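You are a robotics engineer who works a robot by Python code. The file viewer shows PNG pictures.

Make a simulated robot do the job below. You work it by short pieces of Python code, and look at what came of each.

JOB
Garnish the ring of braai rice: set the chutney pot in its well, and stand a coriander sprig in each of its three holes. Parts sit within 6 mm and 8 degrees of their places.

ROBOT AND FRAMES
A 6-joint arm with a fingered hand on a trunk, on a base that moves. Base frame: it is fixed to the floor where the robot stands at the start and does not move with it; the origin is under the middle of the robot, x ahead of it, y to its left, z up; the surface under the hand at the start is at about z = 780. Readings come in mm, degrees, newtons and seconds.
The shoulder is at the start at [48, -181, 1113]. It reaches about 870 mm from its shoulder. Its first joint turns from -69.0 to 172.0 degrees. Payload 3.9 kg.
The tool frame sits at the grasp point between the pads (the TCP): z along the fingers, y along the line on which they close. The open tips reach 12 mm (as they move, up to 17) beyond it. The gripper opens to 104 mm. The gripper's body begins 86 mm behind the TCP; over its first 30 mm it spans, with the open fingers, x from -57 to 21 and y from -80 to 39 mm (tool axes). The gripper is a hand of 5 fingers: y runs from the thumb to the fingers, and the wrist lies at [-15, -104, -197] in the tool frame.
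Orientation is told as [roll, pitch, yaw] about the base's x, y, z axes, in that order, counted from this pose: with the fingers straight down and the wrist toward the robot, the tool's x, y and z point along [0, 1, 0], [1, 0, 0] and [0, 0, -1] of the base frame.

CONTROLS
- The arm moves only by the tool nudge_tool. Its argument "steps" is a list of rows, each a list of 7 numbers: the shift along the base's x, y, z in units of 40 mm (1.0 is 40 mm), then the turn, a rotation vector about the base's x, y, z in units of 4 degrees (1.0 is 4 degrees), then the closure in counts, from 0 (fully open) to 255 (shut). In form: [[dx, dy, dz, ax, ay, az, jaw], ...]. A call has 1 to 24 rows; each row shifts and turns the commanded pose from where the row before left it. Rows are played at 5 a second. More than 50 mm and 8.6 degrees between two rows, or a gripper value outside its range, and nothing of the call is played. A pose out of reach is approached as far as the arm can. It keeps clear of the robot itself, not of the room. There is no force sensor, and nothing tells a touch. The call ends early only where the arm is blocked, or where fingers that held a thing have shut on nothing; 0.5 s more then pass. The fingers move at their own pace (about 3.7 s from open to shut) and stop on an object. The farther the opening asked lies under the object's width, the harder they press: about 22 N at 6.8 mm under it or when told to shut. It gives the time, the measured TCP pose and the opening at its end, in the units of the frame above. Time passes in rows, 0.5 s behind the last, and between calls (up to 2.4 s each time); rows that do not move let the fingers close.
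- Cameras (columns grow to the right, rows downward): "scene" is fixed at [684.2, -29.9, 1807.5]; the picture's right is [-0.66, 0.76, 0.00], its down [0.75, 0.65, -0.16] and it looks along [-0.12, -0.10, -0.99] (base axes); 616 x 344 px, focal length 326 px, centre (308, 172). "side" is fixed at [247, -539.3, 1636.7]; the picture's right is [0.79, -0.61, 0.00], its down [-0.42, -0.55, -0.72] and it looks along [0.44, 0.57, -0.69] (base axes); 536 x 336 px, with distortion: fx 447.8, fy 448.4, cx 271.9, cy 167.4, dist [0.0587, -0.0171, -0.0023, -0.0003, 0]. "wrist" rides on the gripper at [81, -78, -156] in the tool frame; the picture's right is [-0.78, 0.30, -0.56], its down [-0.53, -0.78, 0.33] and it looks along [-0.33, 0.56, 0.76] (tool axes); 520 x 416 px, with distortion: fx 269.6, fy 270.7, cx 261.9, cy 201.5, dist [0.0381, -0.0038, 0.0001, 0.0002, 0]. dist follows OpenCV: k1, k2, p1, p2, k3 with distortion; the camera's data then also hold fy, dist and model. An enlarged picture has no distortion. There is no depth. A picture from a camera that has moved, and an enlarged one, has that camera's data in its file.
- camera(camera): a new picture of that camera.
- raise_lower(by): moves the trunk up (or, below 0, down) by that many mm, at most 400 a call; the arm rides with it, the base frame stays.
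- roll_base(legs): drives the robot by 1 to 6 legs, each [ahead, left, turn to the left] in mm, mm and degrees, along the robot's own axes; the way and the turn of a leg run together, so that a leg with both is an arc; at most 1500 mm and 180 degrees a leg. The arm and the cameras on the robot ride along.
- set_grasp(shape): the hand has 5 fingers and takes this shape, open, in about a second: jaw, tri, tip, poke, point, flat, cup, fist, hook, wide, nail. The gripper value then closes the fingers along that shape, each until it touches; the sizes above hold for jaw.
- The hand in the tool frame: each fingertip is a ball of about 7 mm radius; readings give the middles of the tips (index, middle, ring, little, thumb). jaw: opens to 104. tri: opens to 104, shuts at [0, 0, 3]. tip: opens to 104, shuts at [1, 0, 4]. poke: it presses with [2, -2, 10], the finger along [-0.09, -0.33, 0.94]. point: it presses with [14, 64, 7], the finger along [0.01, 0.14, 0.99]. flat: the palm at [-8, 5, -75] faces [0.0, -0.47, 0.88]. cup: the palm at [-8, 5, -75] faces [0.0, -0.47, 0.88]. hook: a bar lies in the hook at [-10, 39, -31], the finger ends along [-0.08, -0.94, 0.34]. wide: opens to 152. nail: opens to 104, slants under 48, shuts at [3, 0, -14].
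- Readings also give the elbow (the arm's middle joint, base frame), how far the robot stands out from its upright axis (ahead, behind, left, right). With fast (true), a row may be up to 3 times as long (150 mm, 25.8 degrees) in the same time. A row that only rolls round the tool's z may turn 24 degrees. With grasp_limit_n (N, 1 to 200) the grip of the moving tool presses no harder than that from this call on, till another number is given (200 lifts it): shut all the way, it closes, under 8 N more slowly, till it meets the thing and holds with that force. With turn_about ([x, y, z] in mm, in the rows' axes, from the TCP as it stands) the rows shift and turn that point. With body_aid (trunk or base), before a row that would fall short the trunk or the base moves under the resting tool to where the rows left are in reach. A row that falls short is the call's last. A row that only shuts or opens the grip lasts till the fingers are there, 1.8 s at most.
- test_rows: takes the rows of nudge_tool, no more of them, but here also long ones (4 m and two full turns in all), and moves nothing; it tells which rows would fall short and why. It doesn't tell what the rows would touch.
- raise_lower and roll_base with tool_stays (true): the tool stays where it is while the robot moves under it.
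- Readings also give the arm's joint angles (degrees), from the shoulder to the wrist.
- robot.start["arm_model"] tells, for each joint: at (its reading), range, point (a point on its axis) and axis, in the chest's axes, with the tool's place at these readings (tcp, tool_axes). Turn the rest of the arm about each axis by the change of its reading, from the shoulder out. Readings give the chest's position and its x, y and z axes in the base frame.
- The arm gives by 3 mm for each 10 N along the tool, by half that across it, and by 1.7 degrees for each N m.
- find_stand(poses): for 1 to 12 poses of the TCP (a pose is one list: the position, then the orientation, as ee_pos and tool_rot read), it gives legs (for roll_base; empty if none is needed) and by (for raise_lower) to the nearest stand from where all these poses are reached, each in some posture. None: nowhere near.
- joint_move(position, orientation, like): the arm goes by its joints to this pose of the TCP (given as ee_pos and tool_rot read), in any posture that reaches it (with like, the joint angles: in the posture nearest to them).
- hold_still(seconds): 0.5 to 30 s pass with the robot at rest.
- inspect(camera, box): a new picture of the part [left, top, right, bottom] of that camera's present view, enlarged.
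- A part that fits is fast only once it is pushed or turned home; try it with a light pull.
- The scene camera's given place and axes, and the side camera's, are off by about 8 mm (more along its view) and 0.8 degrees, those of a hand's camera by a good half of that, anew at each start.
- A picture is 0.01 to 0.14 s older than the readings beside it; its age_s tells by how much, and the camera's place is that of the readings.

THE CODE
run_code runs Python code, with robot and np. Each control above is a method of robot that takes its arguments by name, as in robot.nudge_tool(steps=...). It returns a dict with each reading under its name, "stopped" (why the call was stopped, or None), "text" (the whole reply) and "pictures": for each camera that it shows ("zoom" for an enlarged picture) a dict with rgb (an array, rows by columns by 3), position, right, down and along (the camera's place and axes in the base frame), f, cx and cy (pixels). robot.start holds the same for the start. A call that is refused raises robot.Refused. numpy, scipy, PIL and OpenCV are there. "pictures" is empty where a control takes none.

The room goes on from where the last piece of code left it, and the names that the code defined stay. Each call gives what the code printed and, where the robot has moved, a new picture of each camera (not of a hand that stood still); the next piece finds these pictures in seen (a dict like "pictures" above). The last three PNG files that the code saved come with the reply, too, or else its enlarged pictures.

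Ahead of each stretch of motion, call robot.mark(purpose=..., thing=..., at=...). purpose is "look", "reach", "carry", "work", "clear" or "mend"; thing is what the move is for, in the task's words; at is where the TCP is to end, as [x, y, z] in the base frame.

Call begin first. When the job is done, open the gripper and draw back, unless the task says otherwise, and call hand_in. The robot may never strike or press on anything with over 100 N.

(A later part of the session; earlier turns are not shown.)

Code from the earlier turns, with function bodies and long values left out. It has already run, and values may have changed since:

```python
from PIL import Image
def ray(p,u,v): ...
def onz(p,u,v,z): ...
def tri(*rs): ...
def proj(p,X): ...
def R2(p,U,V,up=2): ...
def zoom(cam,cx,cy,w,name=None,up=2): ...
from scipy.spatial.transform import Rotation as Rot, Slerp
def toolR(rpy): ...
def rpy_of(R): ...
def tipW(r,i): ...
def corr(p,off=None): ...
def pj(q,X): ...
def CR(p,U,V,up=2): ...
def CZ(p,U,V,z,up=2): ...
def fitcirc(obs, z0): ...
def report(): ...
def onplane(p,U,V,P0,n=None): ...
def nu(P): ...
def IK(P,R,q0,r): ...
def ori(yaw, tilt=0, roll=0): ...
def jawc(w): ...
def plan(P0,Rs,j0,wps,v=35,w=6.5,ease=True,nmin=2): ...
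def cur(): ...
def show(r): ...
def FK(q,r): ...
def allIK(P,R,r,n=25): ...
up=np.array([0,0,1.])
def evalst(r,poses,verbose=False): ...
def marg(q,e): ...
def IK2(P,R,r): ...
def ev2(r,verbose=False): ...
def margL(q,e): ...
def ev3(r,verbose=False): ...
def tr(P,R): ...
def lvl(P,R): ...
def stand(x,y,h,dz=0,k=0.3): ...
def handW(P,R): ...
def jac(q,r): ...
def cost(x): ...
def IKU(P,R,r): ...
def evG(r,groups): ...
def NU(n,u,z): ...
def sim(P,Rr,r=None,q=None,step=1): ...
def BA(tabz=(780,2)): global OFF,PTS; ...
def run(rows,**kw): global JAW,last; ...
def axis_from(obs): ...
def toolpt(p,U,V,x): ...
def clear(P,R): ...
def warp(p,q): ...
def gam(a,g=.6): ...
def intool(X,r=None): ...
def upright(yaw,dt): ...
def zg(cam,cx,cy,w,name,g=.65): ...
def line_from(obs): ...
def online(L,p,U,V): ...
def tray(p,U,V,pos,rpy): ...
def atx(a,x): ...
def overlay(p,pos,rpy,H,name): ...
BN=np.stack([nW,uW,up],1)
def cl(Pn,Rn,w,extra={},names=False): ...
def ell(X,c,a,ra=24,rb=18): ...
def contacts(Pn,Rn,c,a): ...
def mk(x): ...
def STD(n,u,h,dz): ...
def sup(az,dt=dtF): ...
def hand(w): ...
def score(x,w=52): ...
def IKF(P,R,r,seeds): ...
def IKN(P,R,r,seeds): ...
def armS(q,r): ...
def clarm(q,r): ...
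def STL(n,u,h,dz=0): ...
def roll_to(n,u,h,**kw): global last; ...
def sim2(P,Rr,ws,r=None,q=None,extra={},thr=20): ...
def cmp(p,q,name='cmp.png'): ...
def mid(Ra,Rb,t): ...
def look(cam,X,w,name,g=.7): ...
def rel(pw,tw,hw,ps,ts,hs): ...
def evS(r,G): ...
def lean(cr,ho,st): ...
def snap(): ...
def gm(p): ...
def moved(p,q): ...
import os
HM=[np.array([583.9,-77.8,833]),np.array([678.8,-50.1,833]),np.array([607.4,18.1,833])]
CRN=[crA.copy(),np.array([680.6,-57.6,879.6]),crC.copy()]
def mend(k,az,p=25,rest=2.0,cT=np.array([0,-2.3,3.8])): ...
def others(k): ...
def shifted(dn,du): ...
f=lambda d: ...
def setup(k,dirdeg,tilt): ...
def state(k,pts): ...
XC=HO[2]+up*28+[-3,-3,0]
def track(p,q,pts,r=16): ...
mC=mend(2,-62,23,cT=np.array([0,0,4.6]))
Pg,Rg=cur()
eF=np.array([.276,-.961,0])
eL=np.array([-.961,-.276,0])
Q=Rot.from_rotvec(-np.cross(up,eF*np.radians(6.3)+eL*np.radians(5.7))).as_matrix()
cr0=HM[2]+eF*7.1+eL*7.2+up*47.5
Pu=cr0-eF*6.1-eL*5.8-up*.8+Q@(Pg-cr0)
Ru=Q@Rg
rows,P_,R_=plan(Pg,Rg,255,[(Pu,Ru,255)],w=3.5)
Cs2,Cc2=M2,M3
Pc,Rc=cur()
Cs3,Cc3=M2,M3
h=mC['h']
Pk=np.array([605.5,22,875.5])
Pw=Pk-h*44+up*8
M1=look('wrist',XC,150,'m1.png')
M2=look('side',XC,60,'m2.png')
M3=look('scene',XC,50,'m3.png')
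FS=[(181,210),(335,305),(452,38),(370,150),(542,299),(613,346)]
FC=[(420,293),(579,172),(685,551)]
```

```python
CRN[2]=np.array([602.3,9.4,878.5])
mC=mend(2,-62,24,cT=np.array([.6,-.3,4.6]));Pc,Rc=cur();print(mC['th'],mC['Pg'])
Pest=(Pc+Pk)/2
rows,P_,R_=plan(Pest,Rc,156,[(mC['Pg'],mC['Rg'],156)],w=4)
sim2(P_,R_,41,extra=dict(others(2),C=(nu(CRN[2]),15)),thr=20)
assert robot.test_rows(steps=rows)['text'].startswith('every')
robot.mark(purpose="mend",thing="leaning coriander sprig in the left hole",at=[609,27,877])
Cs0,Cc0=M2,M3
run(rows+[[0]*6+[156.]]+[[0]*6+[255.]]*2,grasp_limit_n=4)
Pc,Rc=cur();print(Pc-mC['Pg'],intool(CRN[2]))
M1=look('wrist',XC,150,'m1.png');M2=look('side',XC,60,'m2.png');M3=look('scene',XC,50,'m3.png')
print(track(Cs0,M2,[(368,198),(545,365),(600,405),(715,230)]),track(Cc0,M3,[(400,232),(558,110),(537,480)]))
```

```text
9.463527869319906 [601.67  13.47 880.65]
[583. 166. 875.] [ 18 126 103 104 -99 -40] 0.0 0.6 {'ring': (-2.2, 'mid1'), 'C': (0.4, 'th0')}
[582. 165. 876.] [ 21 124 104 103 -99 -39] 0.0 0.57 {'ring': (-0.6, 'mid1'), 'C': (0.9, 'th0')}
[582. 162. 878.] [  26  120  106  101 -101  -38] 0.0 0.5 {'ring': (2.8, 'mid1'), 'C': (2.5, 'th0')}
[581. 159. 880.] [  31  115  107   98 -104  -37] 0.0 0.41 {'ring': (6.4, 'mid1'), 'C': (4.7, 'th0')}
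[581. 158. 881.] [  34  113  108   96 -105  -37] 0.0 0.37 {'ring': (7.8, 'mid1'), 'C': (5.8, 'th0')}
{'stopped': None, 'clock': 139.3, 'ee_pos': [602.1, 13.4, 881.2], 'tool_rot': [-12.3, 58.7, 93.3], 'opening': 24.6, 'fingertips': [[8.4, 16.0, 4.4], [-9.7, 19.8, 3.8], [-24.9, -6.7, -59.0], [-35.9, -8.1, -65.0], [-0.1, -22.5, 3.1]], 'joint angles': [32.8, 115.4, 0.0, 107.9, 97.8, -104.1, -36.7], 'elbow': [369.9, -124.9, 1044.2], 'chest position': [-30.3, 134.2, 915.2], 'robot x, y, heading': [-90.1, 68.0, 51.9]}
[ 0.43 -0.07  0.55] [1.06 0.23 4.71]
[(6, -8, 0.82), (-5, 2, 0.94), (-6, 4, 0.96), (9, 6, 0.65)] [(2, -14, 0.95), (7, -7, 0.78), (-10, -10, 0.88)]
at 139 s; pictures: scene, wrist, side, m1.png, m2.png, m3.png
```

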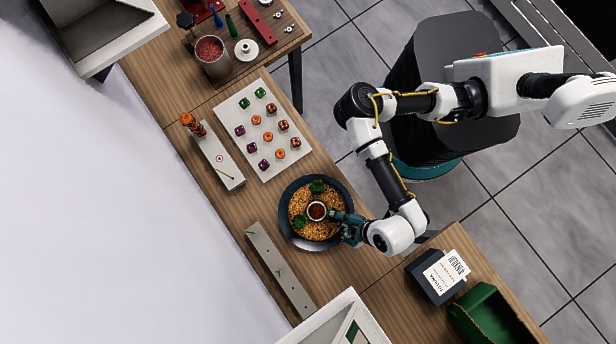

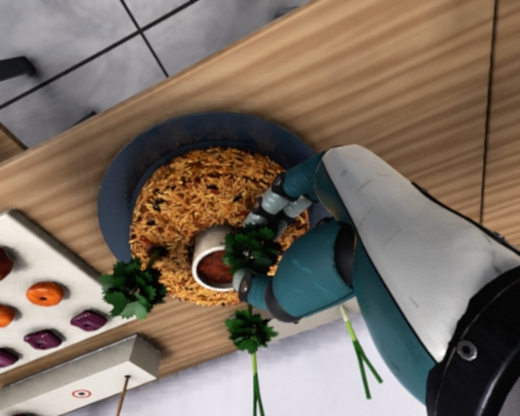

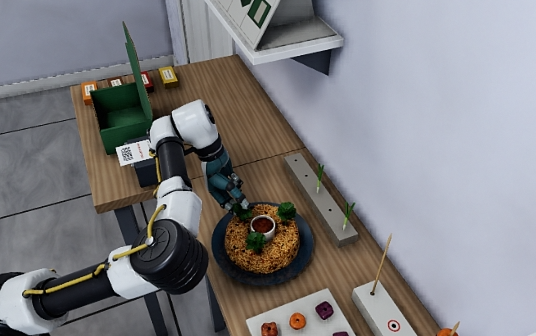

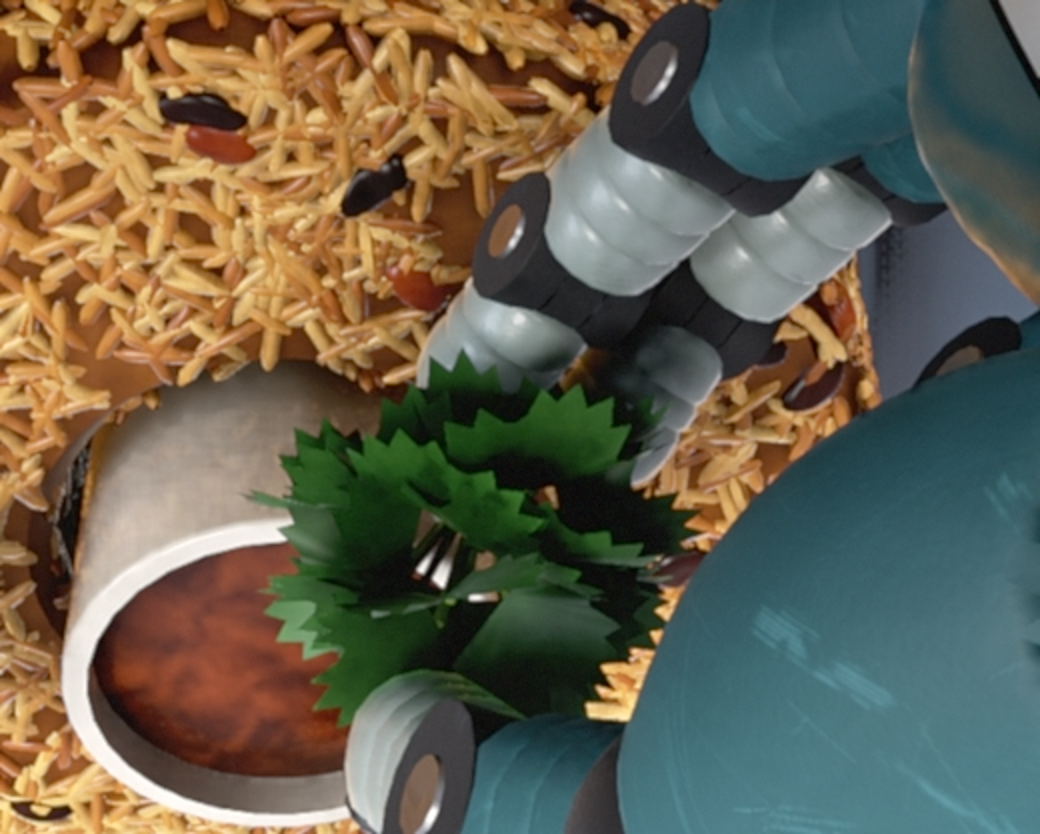

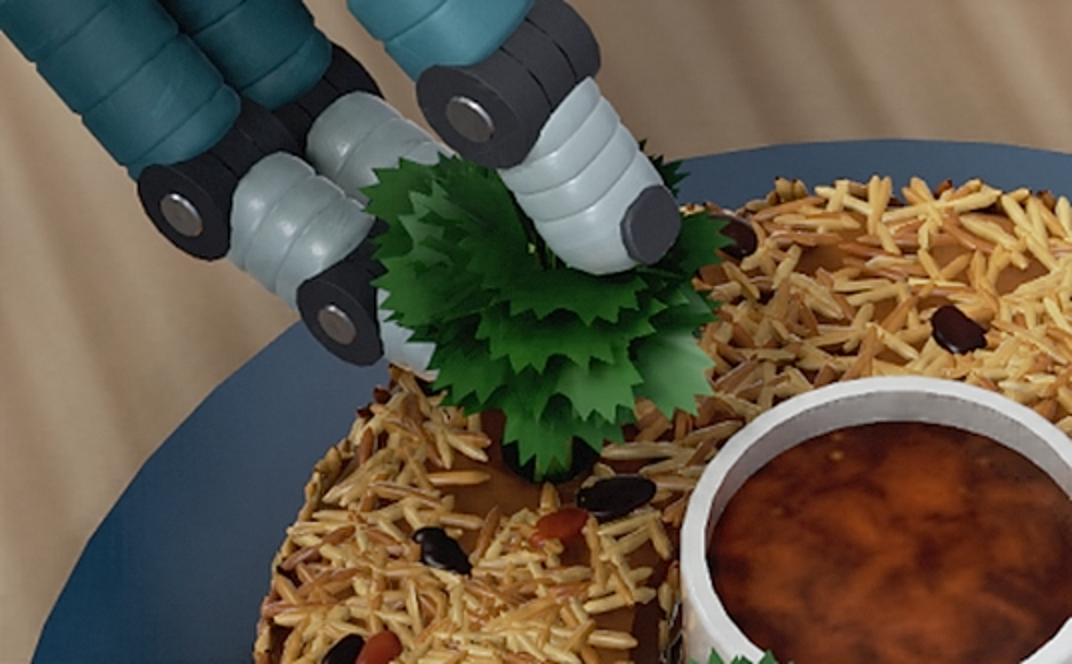

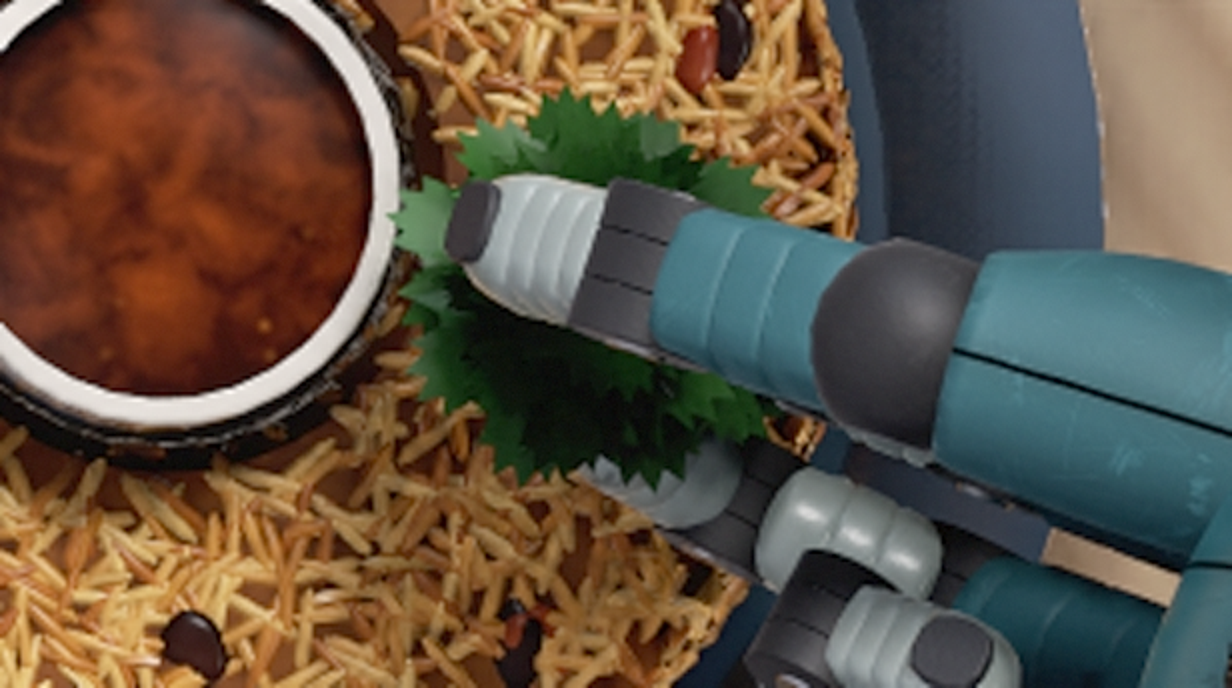

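```python
Pg,Rg=cur();Cs1,Cc1,Cw1=M2,M3,M1
W1=zg('wrist',258,250,130,'t.png')
Q=Rot.from_rotvec(-np.cross(up,eF*np.radians(8.2)+eL*np.radians(9.2))).as_matrix();cr0=HM[2]+eF*7.05+eL*8.1+up*46.6
Pu=cr0-eF*11.1-eL*11.5-up*.5+Q@(Pg-cr0);Ru=Q@Rg
rows,P_,R_=plan(Pg,Rg,255,[(Pu,Ru,255)],w=3.5);print(len(rows),Pu)
sim2(P_[-1:],R_[-1:],26,thr=20)
assert robot.test_rows(steps=rows)['text'].startswith('every')
run(rows)
W2=zg('wrist',258,250,130,'t.png');os.remove('t.png')
Image.fromarray(np.hstack([gam(W1['rgb'],.6),gam(W2['rgb'],.6)])).save('m1.png')
M2=look('side',XC,60,'m2.png');M3=look('scene',XC,50,'m3.png')
print(track(W1,W2,[(u,v) for u,v in ((470,250),(330,330),(560,320),(420,400),(300,480),(560,480))],r=24))
```

```text
5 [610.22  27.45 879.82]
[586. 173. 880.] [ 14 130  99 109 -97 -43] 0.0 0.7 {'ring': (7.8, 'mid1')}
{'stopped': None, 'clock': 140.8, 'ee_pos': [610.7, 27.0, 878.9], 'tool_rot': [7.1, 67.9, 110.6], 'opening': 23.5, 'fingertips': [[8.4, 16.0, 4.4], [-7.9, 20.3, 4.1], [-24.2, -6.0, -61.6], [-36.3, -5.7, -68.6], [-0.1, -22.5, 3.1]], 'joint angles': [14.1, 130.8, 0.0, 99.8, 109.1, -96.9, -43.2], 'elbow': [368.5, -47.1, 1105.4], 'chest position': [-30.5, 134.3, 915.2], 'robot x, y, heading': [-90.1, 68.0, 51.9]}
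[(-1, 2, 0.93), (-2, 2, 0.94), (17, 1, 0.95), (-3, 2, 0.89), (-3, 2, 0.98), (-1, 2, 0.9)]
at 141 s; pictures: scene, wrist, side, m1.png, m2.png, m3.png
```

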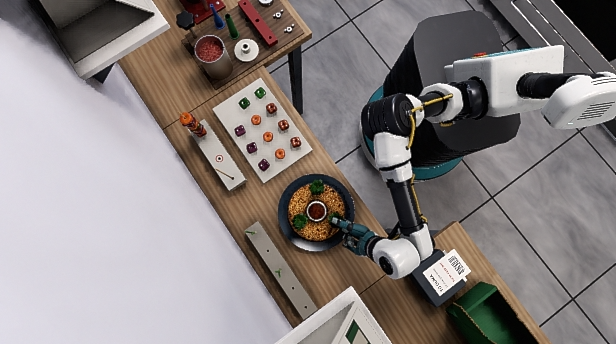

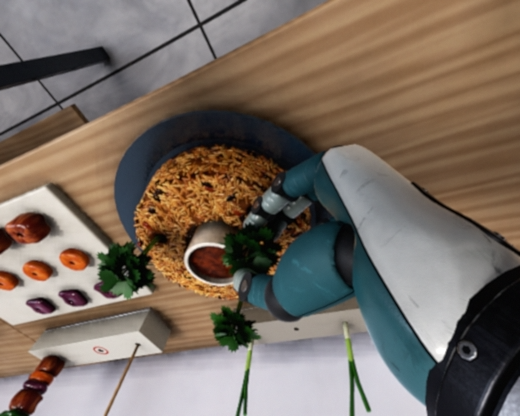

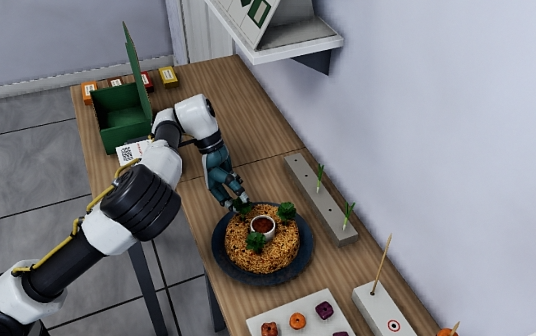

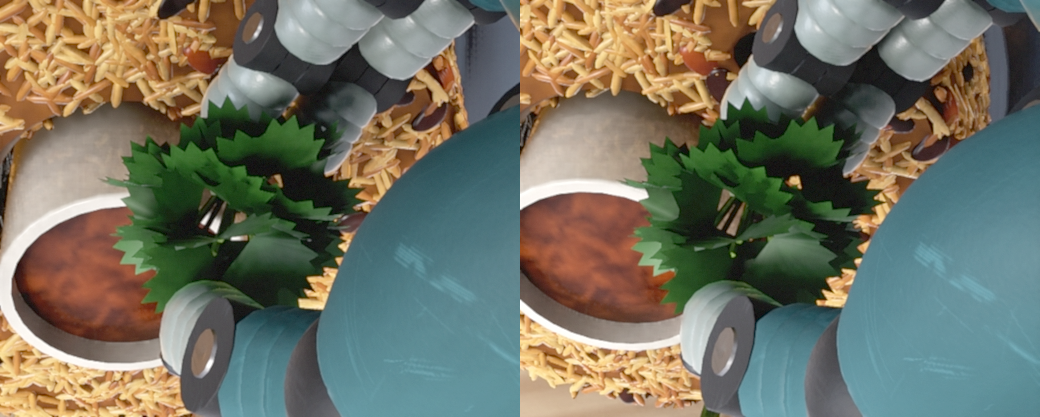

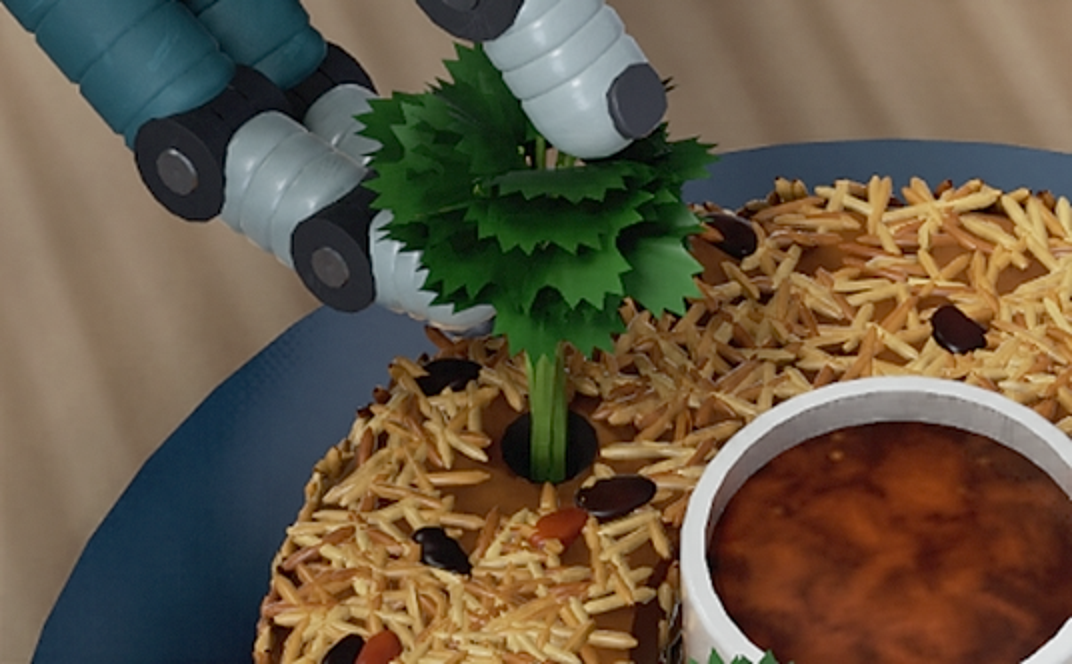

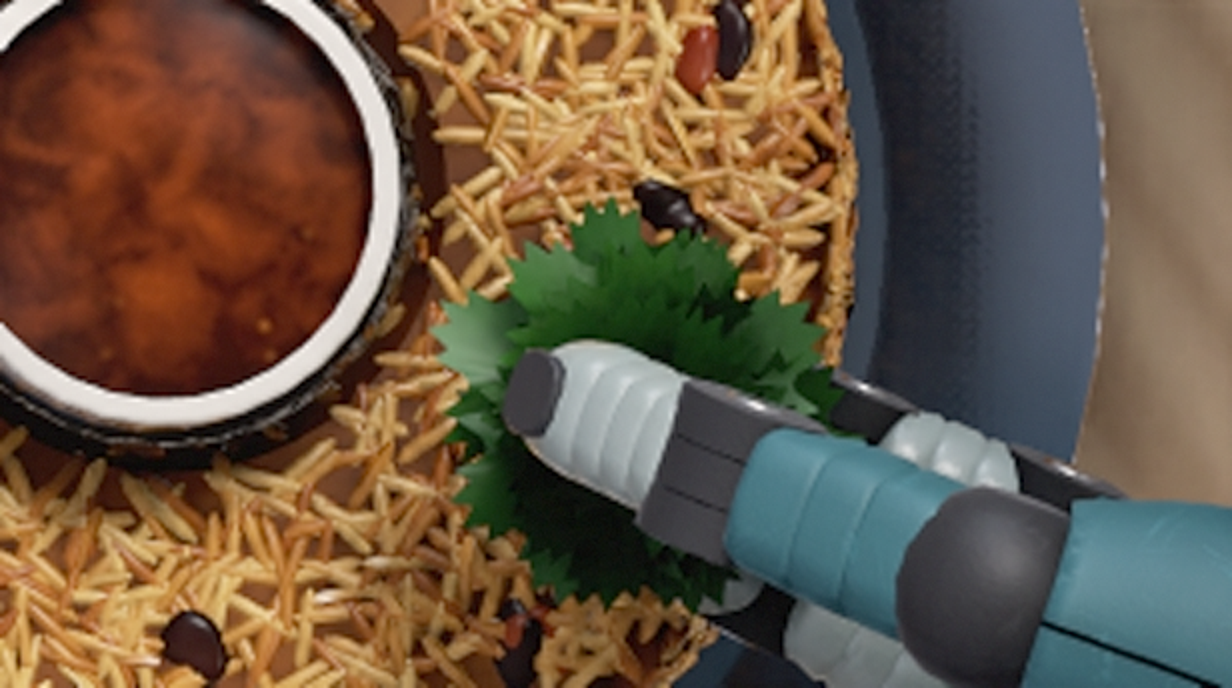

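```python
Cs2,Cc2=M2,M3
print('height',tri(CR(M2,537,178),CR(M3,645,409))[0]-HM[2])
d=(-eF*1.4-eL*1.3)/40
run([[d[0],d[1],0,0,0,0,255.],[0,0,-2/40,0,0,0,255.],[0,0,-2/40,0,0,0,255.],[0,0,-1.8/40,0,0,0,255.]])
W3=zg('wrist',258,250,130,'t.png');os.remove('t.png')
Image.fromarray(np.hstack([gam(W2['rgb'],.6),gam(W3['rgb'],.6)])).save('m1.png')
M2=look('side',XC,60,'m2.png');M3=look('scene',XC,50,'m3.png')
print(track(W2,W3,[(u,v) for u,v in ((470,250),(330,330),(560,320),(420,400),(300,480),(560,480),(505,55),(410,705))],r=24))
FS=[(177,171),(330,267),(370,117),(528,243),(590,302),(700,160)];FC=[(445,332),(610,213),(695,598)]
print(track(Cs2,M2,FS));print(track(Cc2,M3,FC))
```

```text
height [ 1.73  2.88 48.83]
{'stopped': None, 'clock': 142.0, 'ee_pos': [611.3, 28.7, 874.8], 'tool_rot': [6.7, 68.1, 110.5], 'opening': 23.4, 'fingertips': [[9.1, 13.7, 2.3], [-8.5, 18.3, 3.6], [-24.2, -6.0, -61.6], [-36.3, -5.7, -68.6], [-0.8, -25.4, 3.9]], 'joint angles': [13.2, 130.9, 0.0, 99.8, 109.0, -96.2, -42.8], 'elbow': [370.6, -45.1, 1106.5], 'chest position': [-32.1, 134.4, 914.4], 'robot x, y, heading': [-90.1, 68.0, 51.9]}
[(-22, 35, 0.95), (-21, 39, 0.93), (-20, 30, 0.96), (-18, 35, 0.95), (-16, 40, 0.97), (-15, 31, 0.97), (-8, 13, 0.91), (-8, 26, 0.99)]
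[(-3, 6, 0.95), (-4, 4, 0.91), (2, -1, 0.98), (8, -6, 0.89), (8, -6, 0.96), (3, -4, 0.95)]
[(-7, 8, 0.68), (-5, 10, 0.77), (0, 5, 0.86)]
at 142 s; pictures: scene, wrist, side, m1.png, m2.png, m3.png
```

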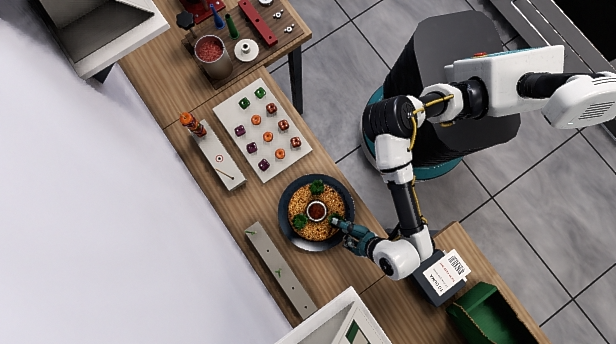

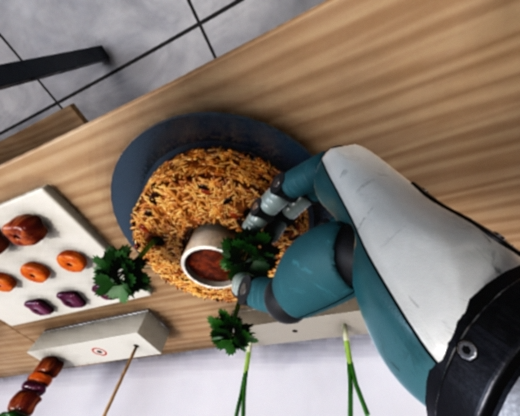

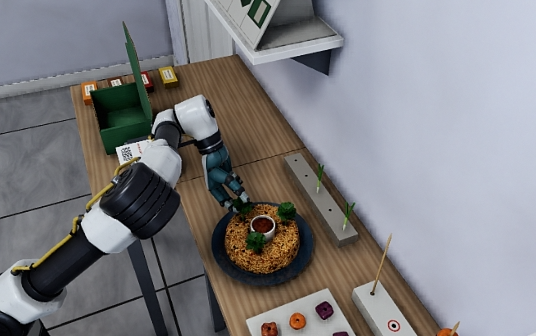

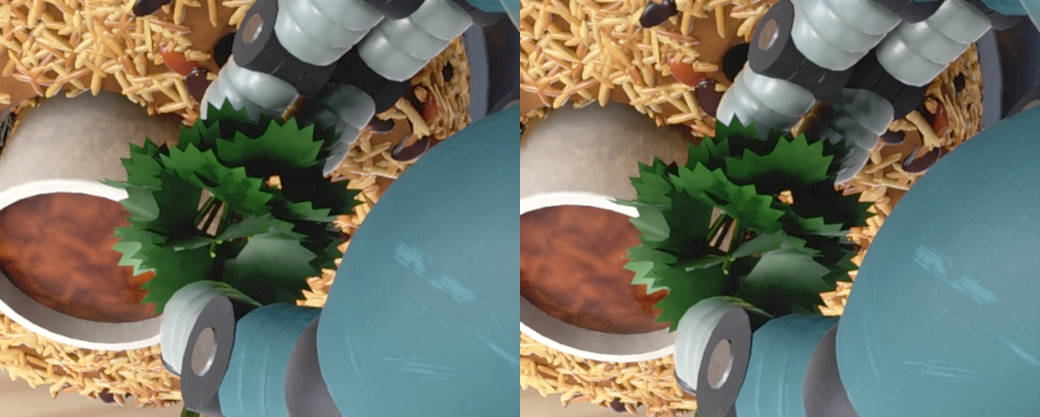

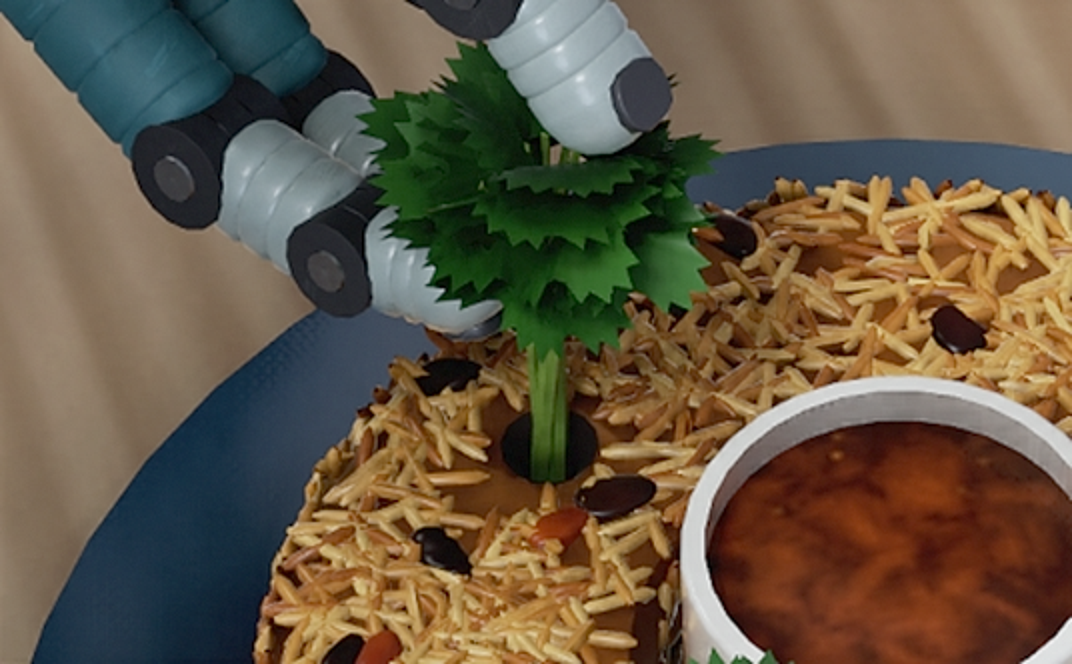

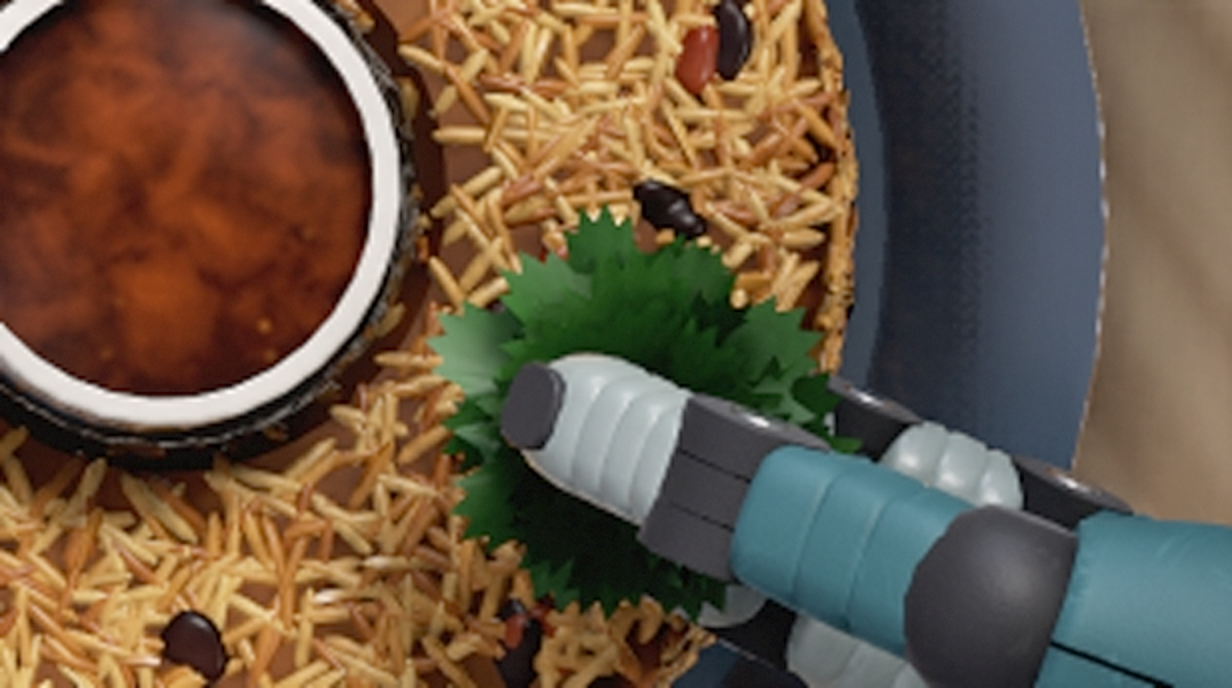

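```python
Cs3,Cc3=M2,M3
h=mC['h'];Pk=np.array([611.3,28.7,874.0]);Pw=Pk-h*44+up*9
robot.mark(purpose="clear",thing="coriander sprig in the left hole",at=[float(x) for x in Pw])
run([[0]*6+[178.]])
W4=zg('wrist',258,250,130,'t.png');os.remove('t.png')
Image.fromarray(np.hstack([gam(W3['rgb'],.6),gam(W4['rgb'],.6)])).save('m1.png')
M2=look('side',XC,60,'m2.png');M3=look('scene',XC,50,'m3.png')
FS=[(174,177),(326,271),(640,95),(372,116),(536,237),(598,296),(703,156)];FC=[(440,342),(605,223),(695,603)]
print(track(Cs3,M2,FS));print(track(Cc3,M3,FC))
```

```text
{'stopped': None, 'clock': 143.0, 'ee_pos': [612.2, 28.8, 872.3], 'tool_rot': [6.9, 67.9, 110.5], 'opening': 32.2, 'fingertips': [[7.5, 18.9, 3.2], [-8.3, 22.3, 4.6], [-24.2, -6.0, -61.6], [-36.3, -5.7, -68.6], [0.2, -30.7, 4.4]], 'joint angles': [13.3, 130.6, 0.0, 99.9, 108.9, -96.1, -42.8], 'elbow': [372.3, -48.9, 1105.8], 'chest position': [-32.7, 133.9, 915.7], 'robot x, y, heading': [-90.1, 68.0, 51.9]}
[(4, 17, 0.94), (4, 20, 0.85), (17, -11, 0.85), (16, -4, 0.95), (17, 2, 0.88), (16, 4, 0.95), (17, 3, 0.92)]
[(-18, -3, 0.81), (-20, -6, 0.76), (-18, -2, 0.95)]
at 143 s; pictures: scene, wrist, side, m1.png, m2.png, m3.png
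```

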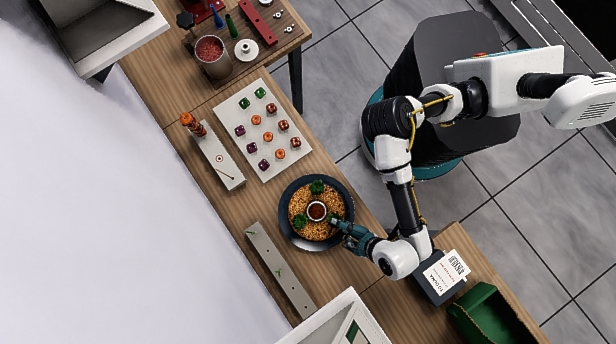

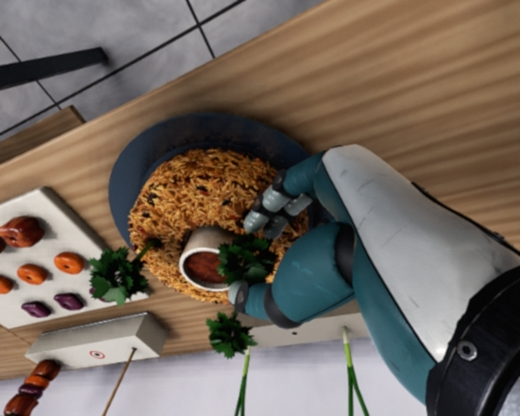

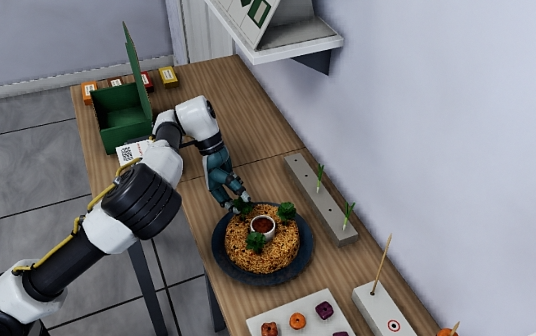

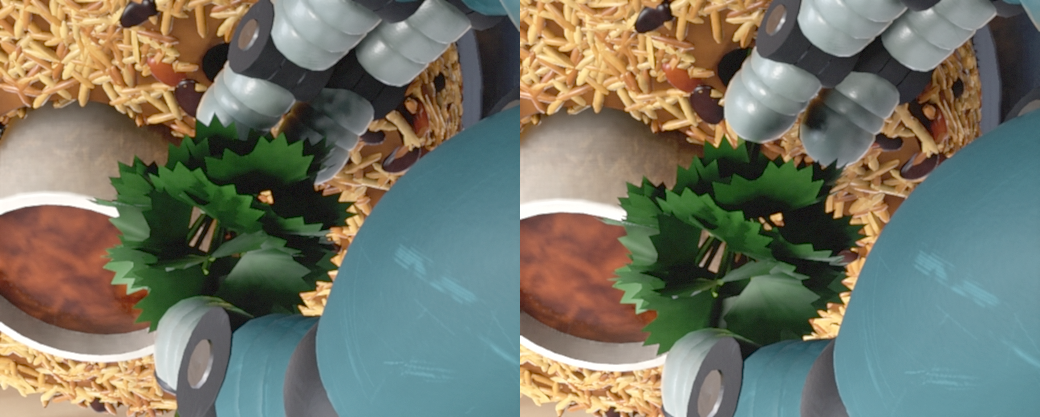

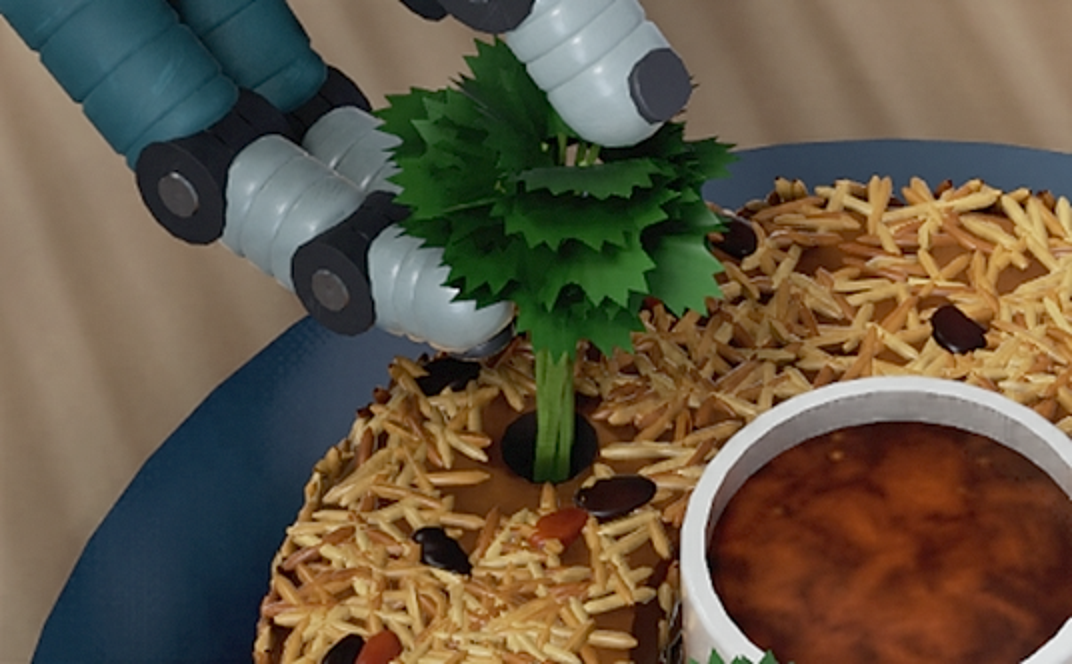

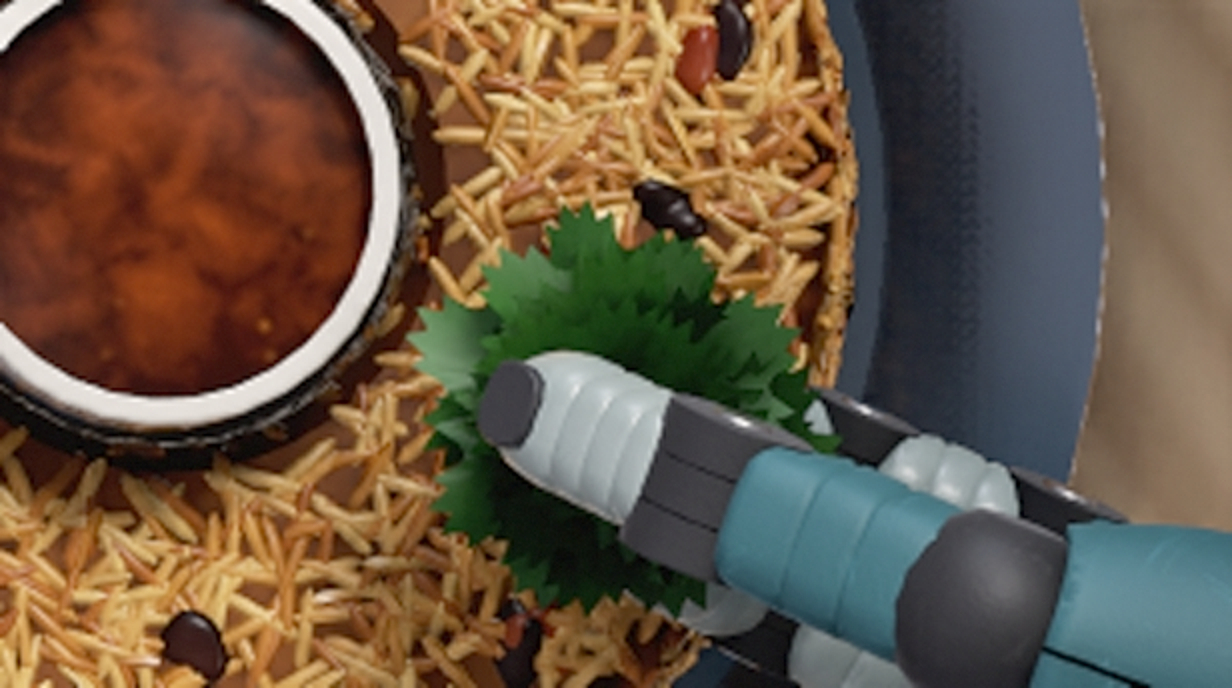

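```python
Cs4,Cc4=M2,M3
d=-eF*2.0/40
run([[d[0],d[1],0,0,0,0,178.],[0,0,2/40,0,0,0,178.],[0,0,2.5/40,0,0,0,178.]])
W5=zg('wrist',258,250,130,'t.png');os.remove('t.png')
Image.fromarray(np.hstack([gam(W4['rgb'],.6),gam(W5['rgb'],.6)])).save('m1.png')
M2=look('side',XC,60,'m2.png');M3=look('scene',XC,50,'m3.png')
FS=[(178,194),(330,291),(657,84),(388,112),(553,239),(614,300),(720,159)];FC=[(422,339),(585,217),(677,601)]
print(track(Cs4,M2,FS));print(track(Cc4,M3,FC))
```

```text
{'stopped': None, 'clock': 144.1, 'ee_pos': [612.3, 29.9, 876.6], 'tool_rot': [6.9, 67.9, 110.5], 'opening': 32.1, 'fingertips': [[7.5, 18.9, 3.2], [-8.3, 22.3, 4.6], [-24.2, -6.0, -61.6], [-36.3, -5.7, -68.6], [0.3, -28.8, 2.9]], 'joint angles': [13.2, 131.5, 0.0, 99.5, 109.7, -96.0, -43.2], 'elbow': [367.4, -41.3, 1106.7], 'chest position': [-32.6, 133.9, 915.7], 'robot x, y, heading': [-90.1, 68.0, 51.9]}
[(-13, -29, 0.91), (-13, -29, 0.93), (-22, -16, 0.88), (-21, -5, 0.94), (-25, -17, 0.9), (-22, -18, 0.94), (-21, -17, 0.84)]
[(28, 11, 0.71), (28, 12, 0.75), (26, 11, 0.96)]
at 144 s; pictures: scene, wrist, side, m1.png, m2.png, m3.png
```

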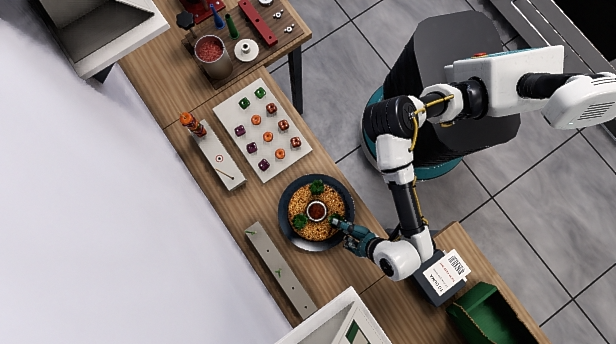

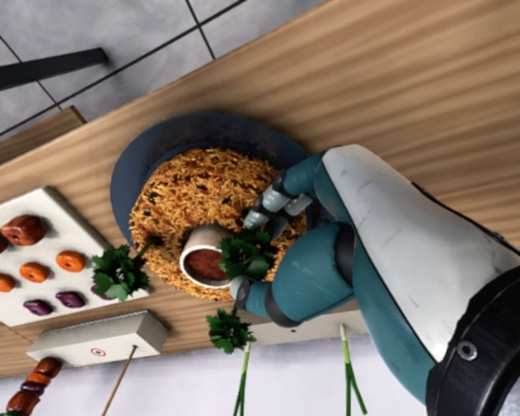

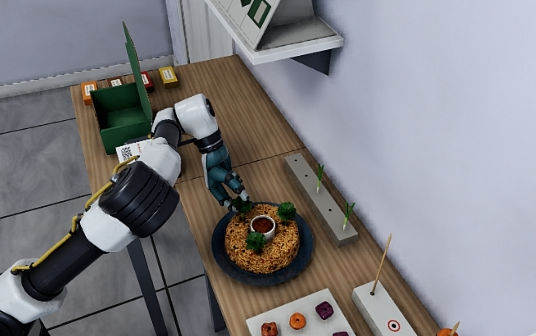

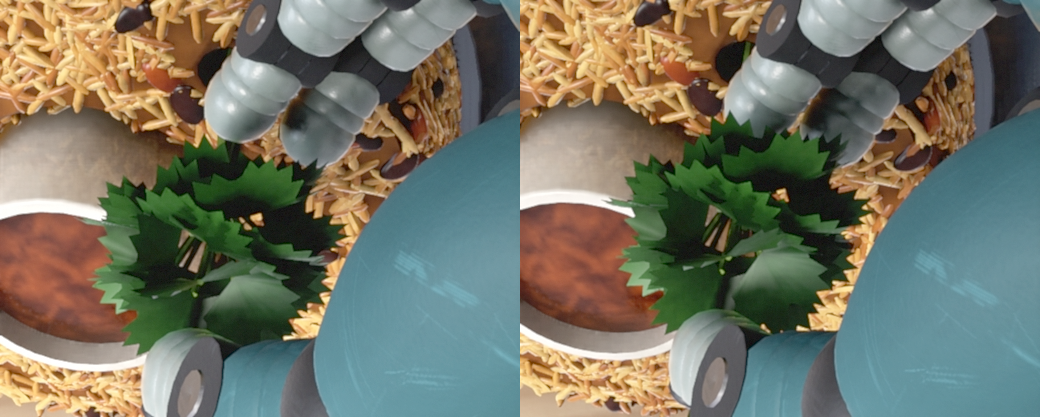

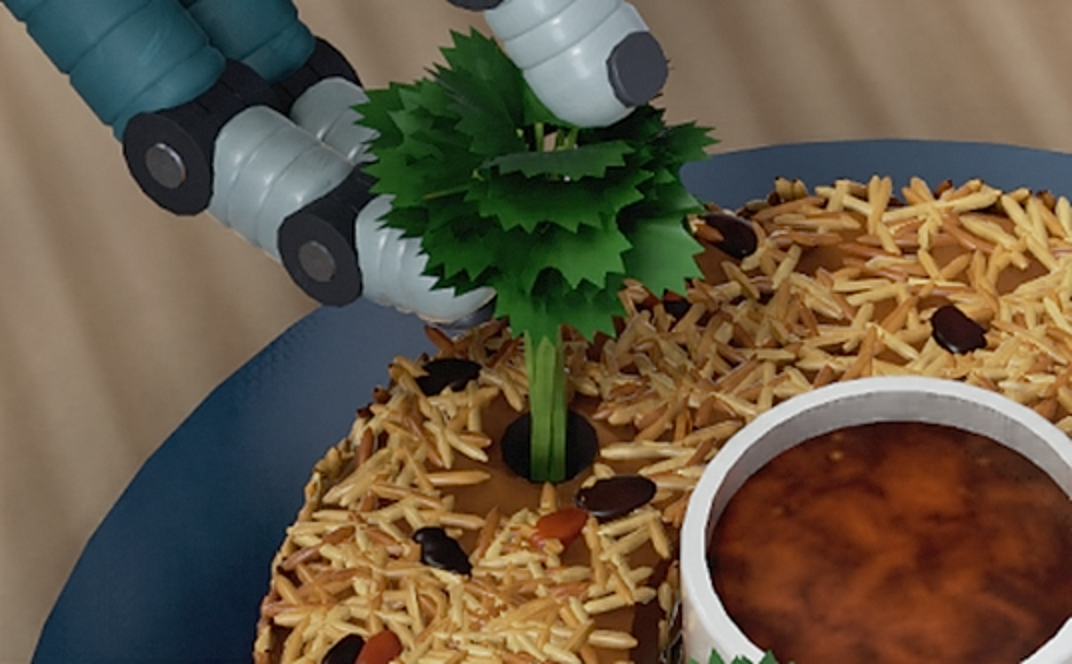

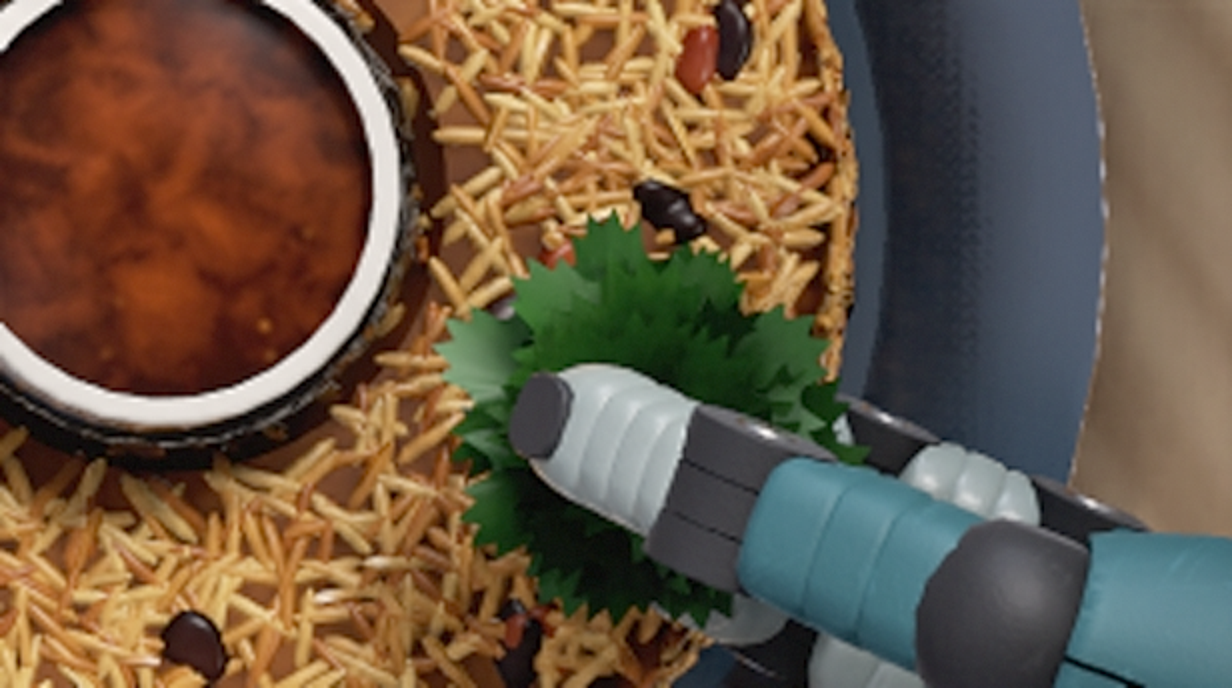

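```python
Cs5,Cc5=M2,M3
run([[0,0,.5/40,0,0,0,164.],[0,0,1/40,0,0,0,152.],[0,0,1.5/40,0,0,0,146.]])
W6=zg('wrist',258,250,130,'t.png');os.remove('t.png')
Image.fromarray(np.hstack([gam(W5['rgb'],.6),gam(W6['rgb'],.6)])).save('m1.png')
M2=look('side',XC,60,'m2.png');M3=look('scene',XC,50,'m3.png')
FS=[(165,165),(317,262),(635,68),(367,107),(528,222),(592,282),(699,142)];FC=[(450,350),(613,229),(703,612)]
print(track(Cs5,M2,FS));print(track(Cc5,M3,FC))
```

```text
{'stopped': None, 'clock': 145.2, 'ee_pos': [611.7, 30.9, 879.3], 'tool_rot': [6.9, 67.9, 110.5], 'opening': 43.0, 'fingertips': [[7.5, 28.4, 4.0], [-7.4, 28.8, 3.5], [-25.9, -7.5, -55.6], [-36.0, -8.0, -62.0], [-0.1, -30.4, 2.7]], 'joint angles': [13.4, 131.9, 0.0, 99.3, 110.1, -96.1, -43.4], 'elbow': [371.4, -42.7, 1111.2], 'chest position': [-32.6, 133.9, 915.7], 'robot x, y, heading': [-90.1, 68.0, 51.9]}
[(-20, 0, 0.95), (-25, 15, 0.9), (2, -28, 0.86), (1, 0, 0.97), (1, 0, 0.9), (1, 0, 0.97), (1, 0, 0.99)]
[(-1, 0, 0.99), (-1, 0, 0.98), (0, 0, 0.93)]
at 145 s; pictures: scene, wrist, side, m1.png, m2.png, m3.png
```

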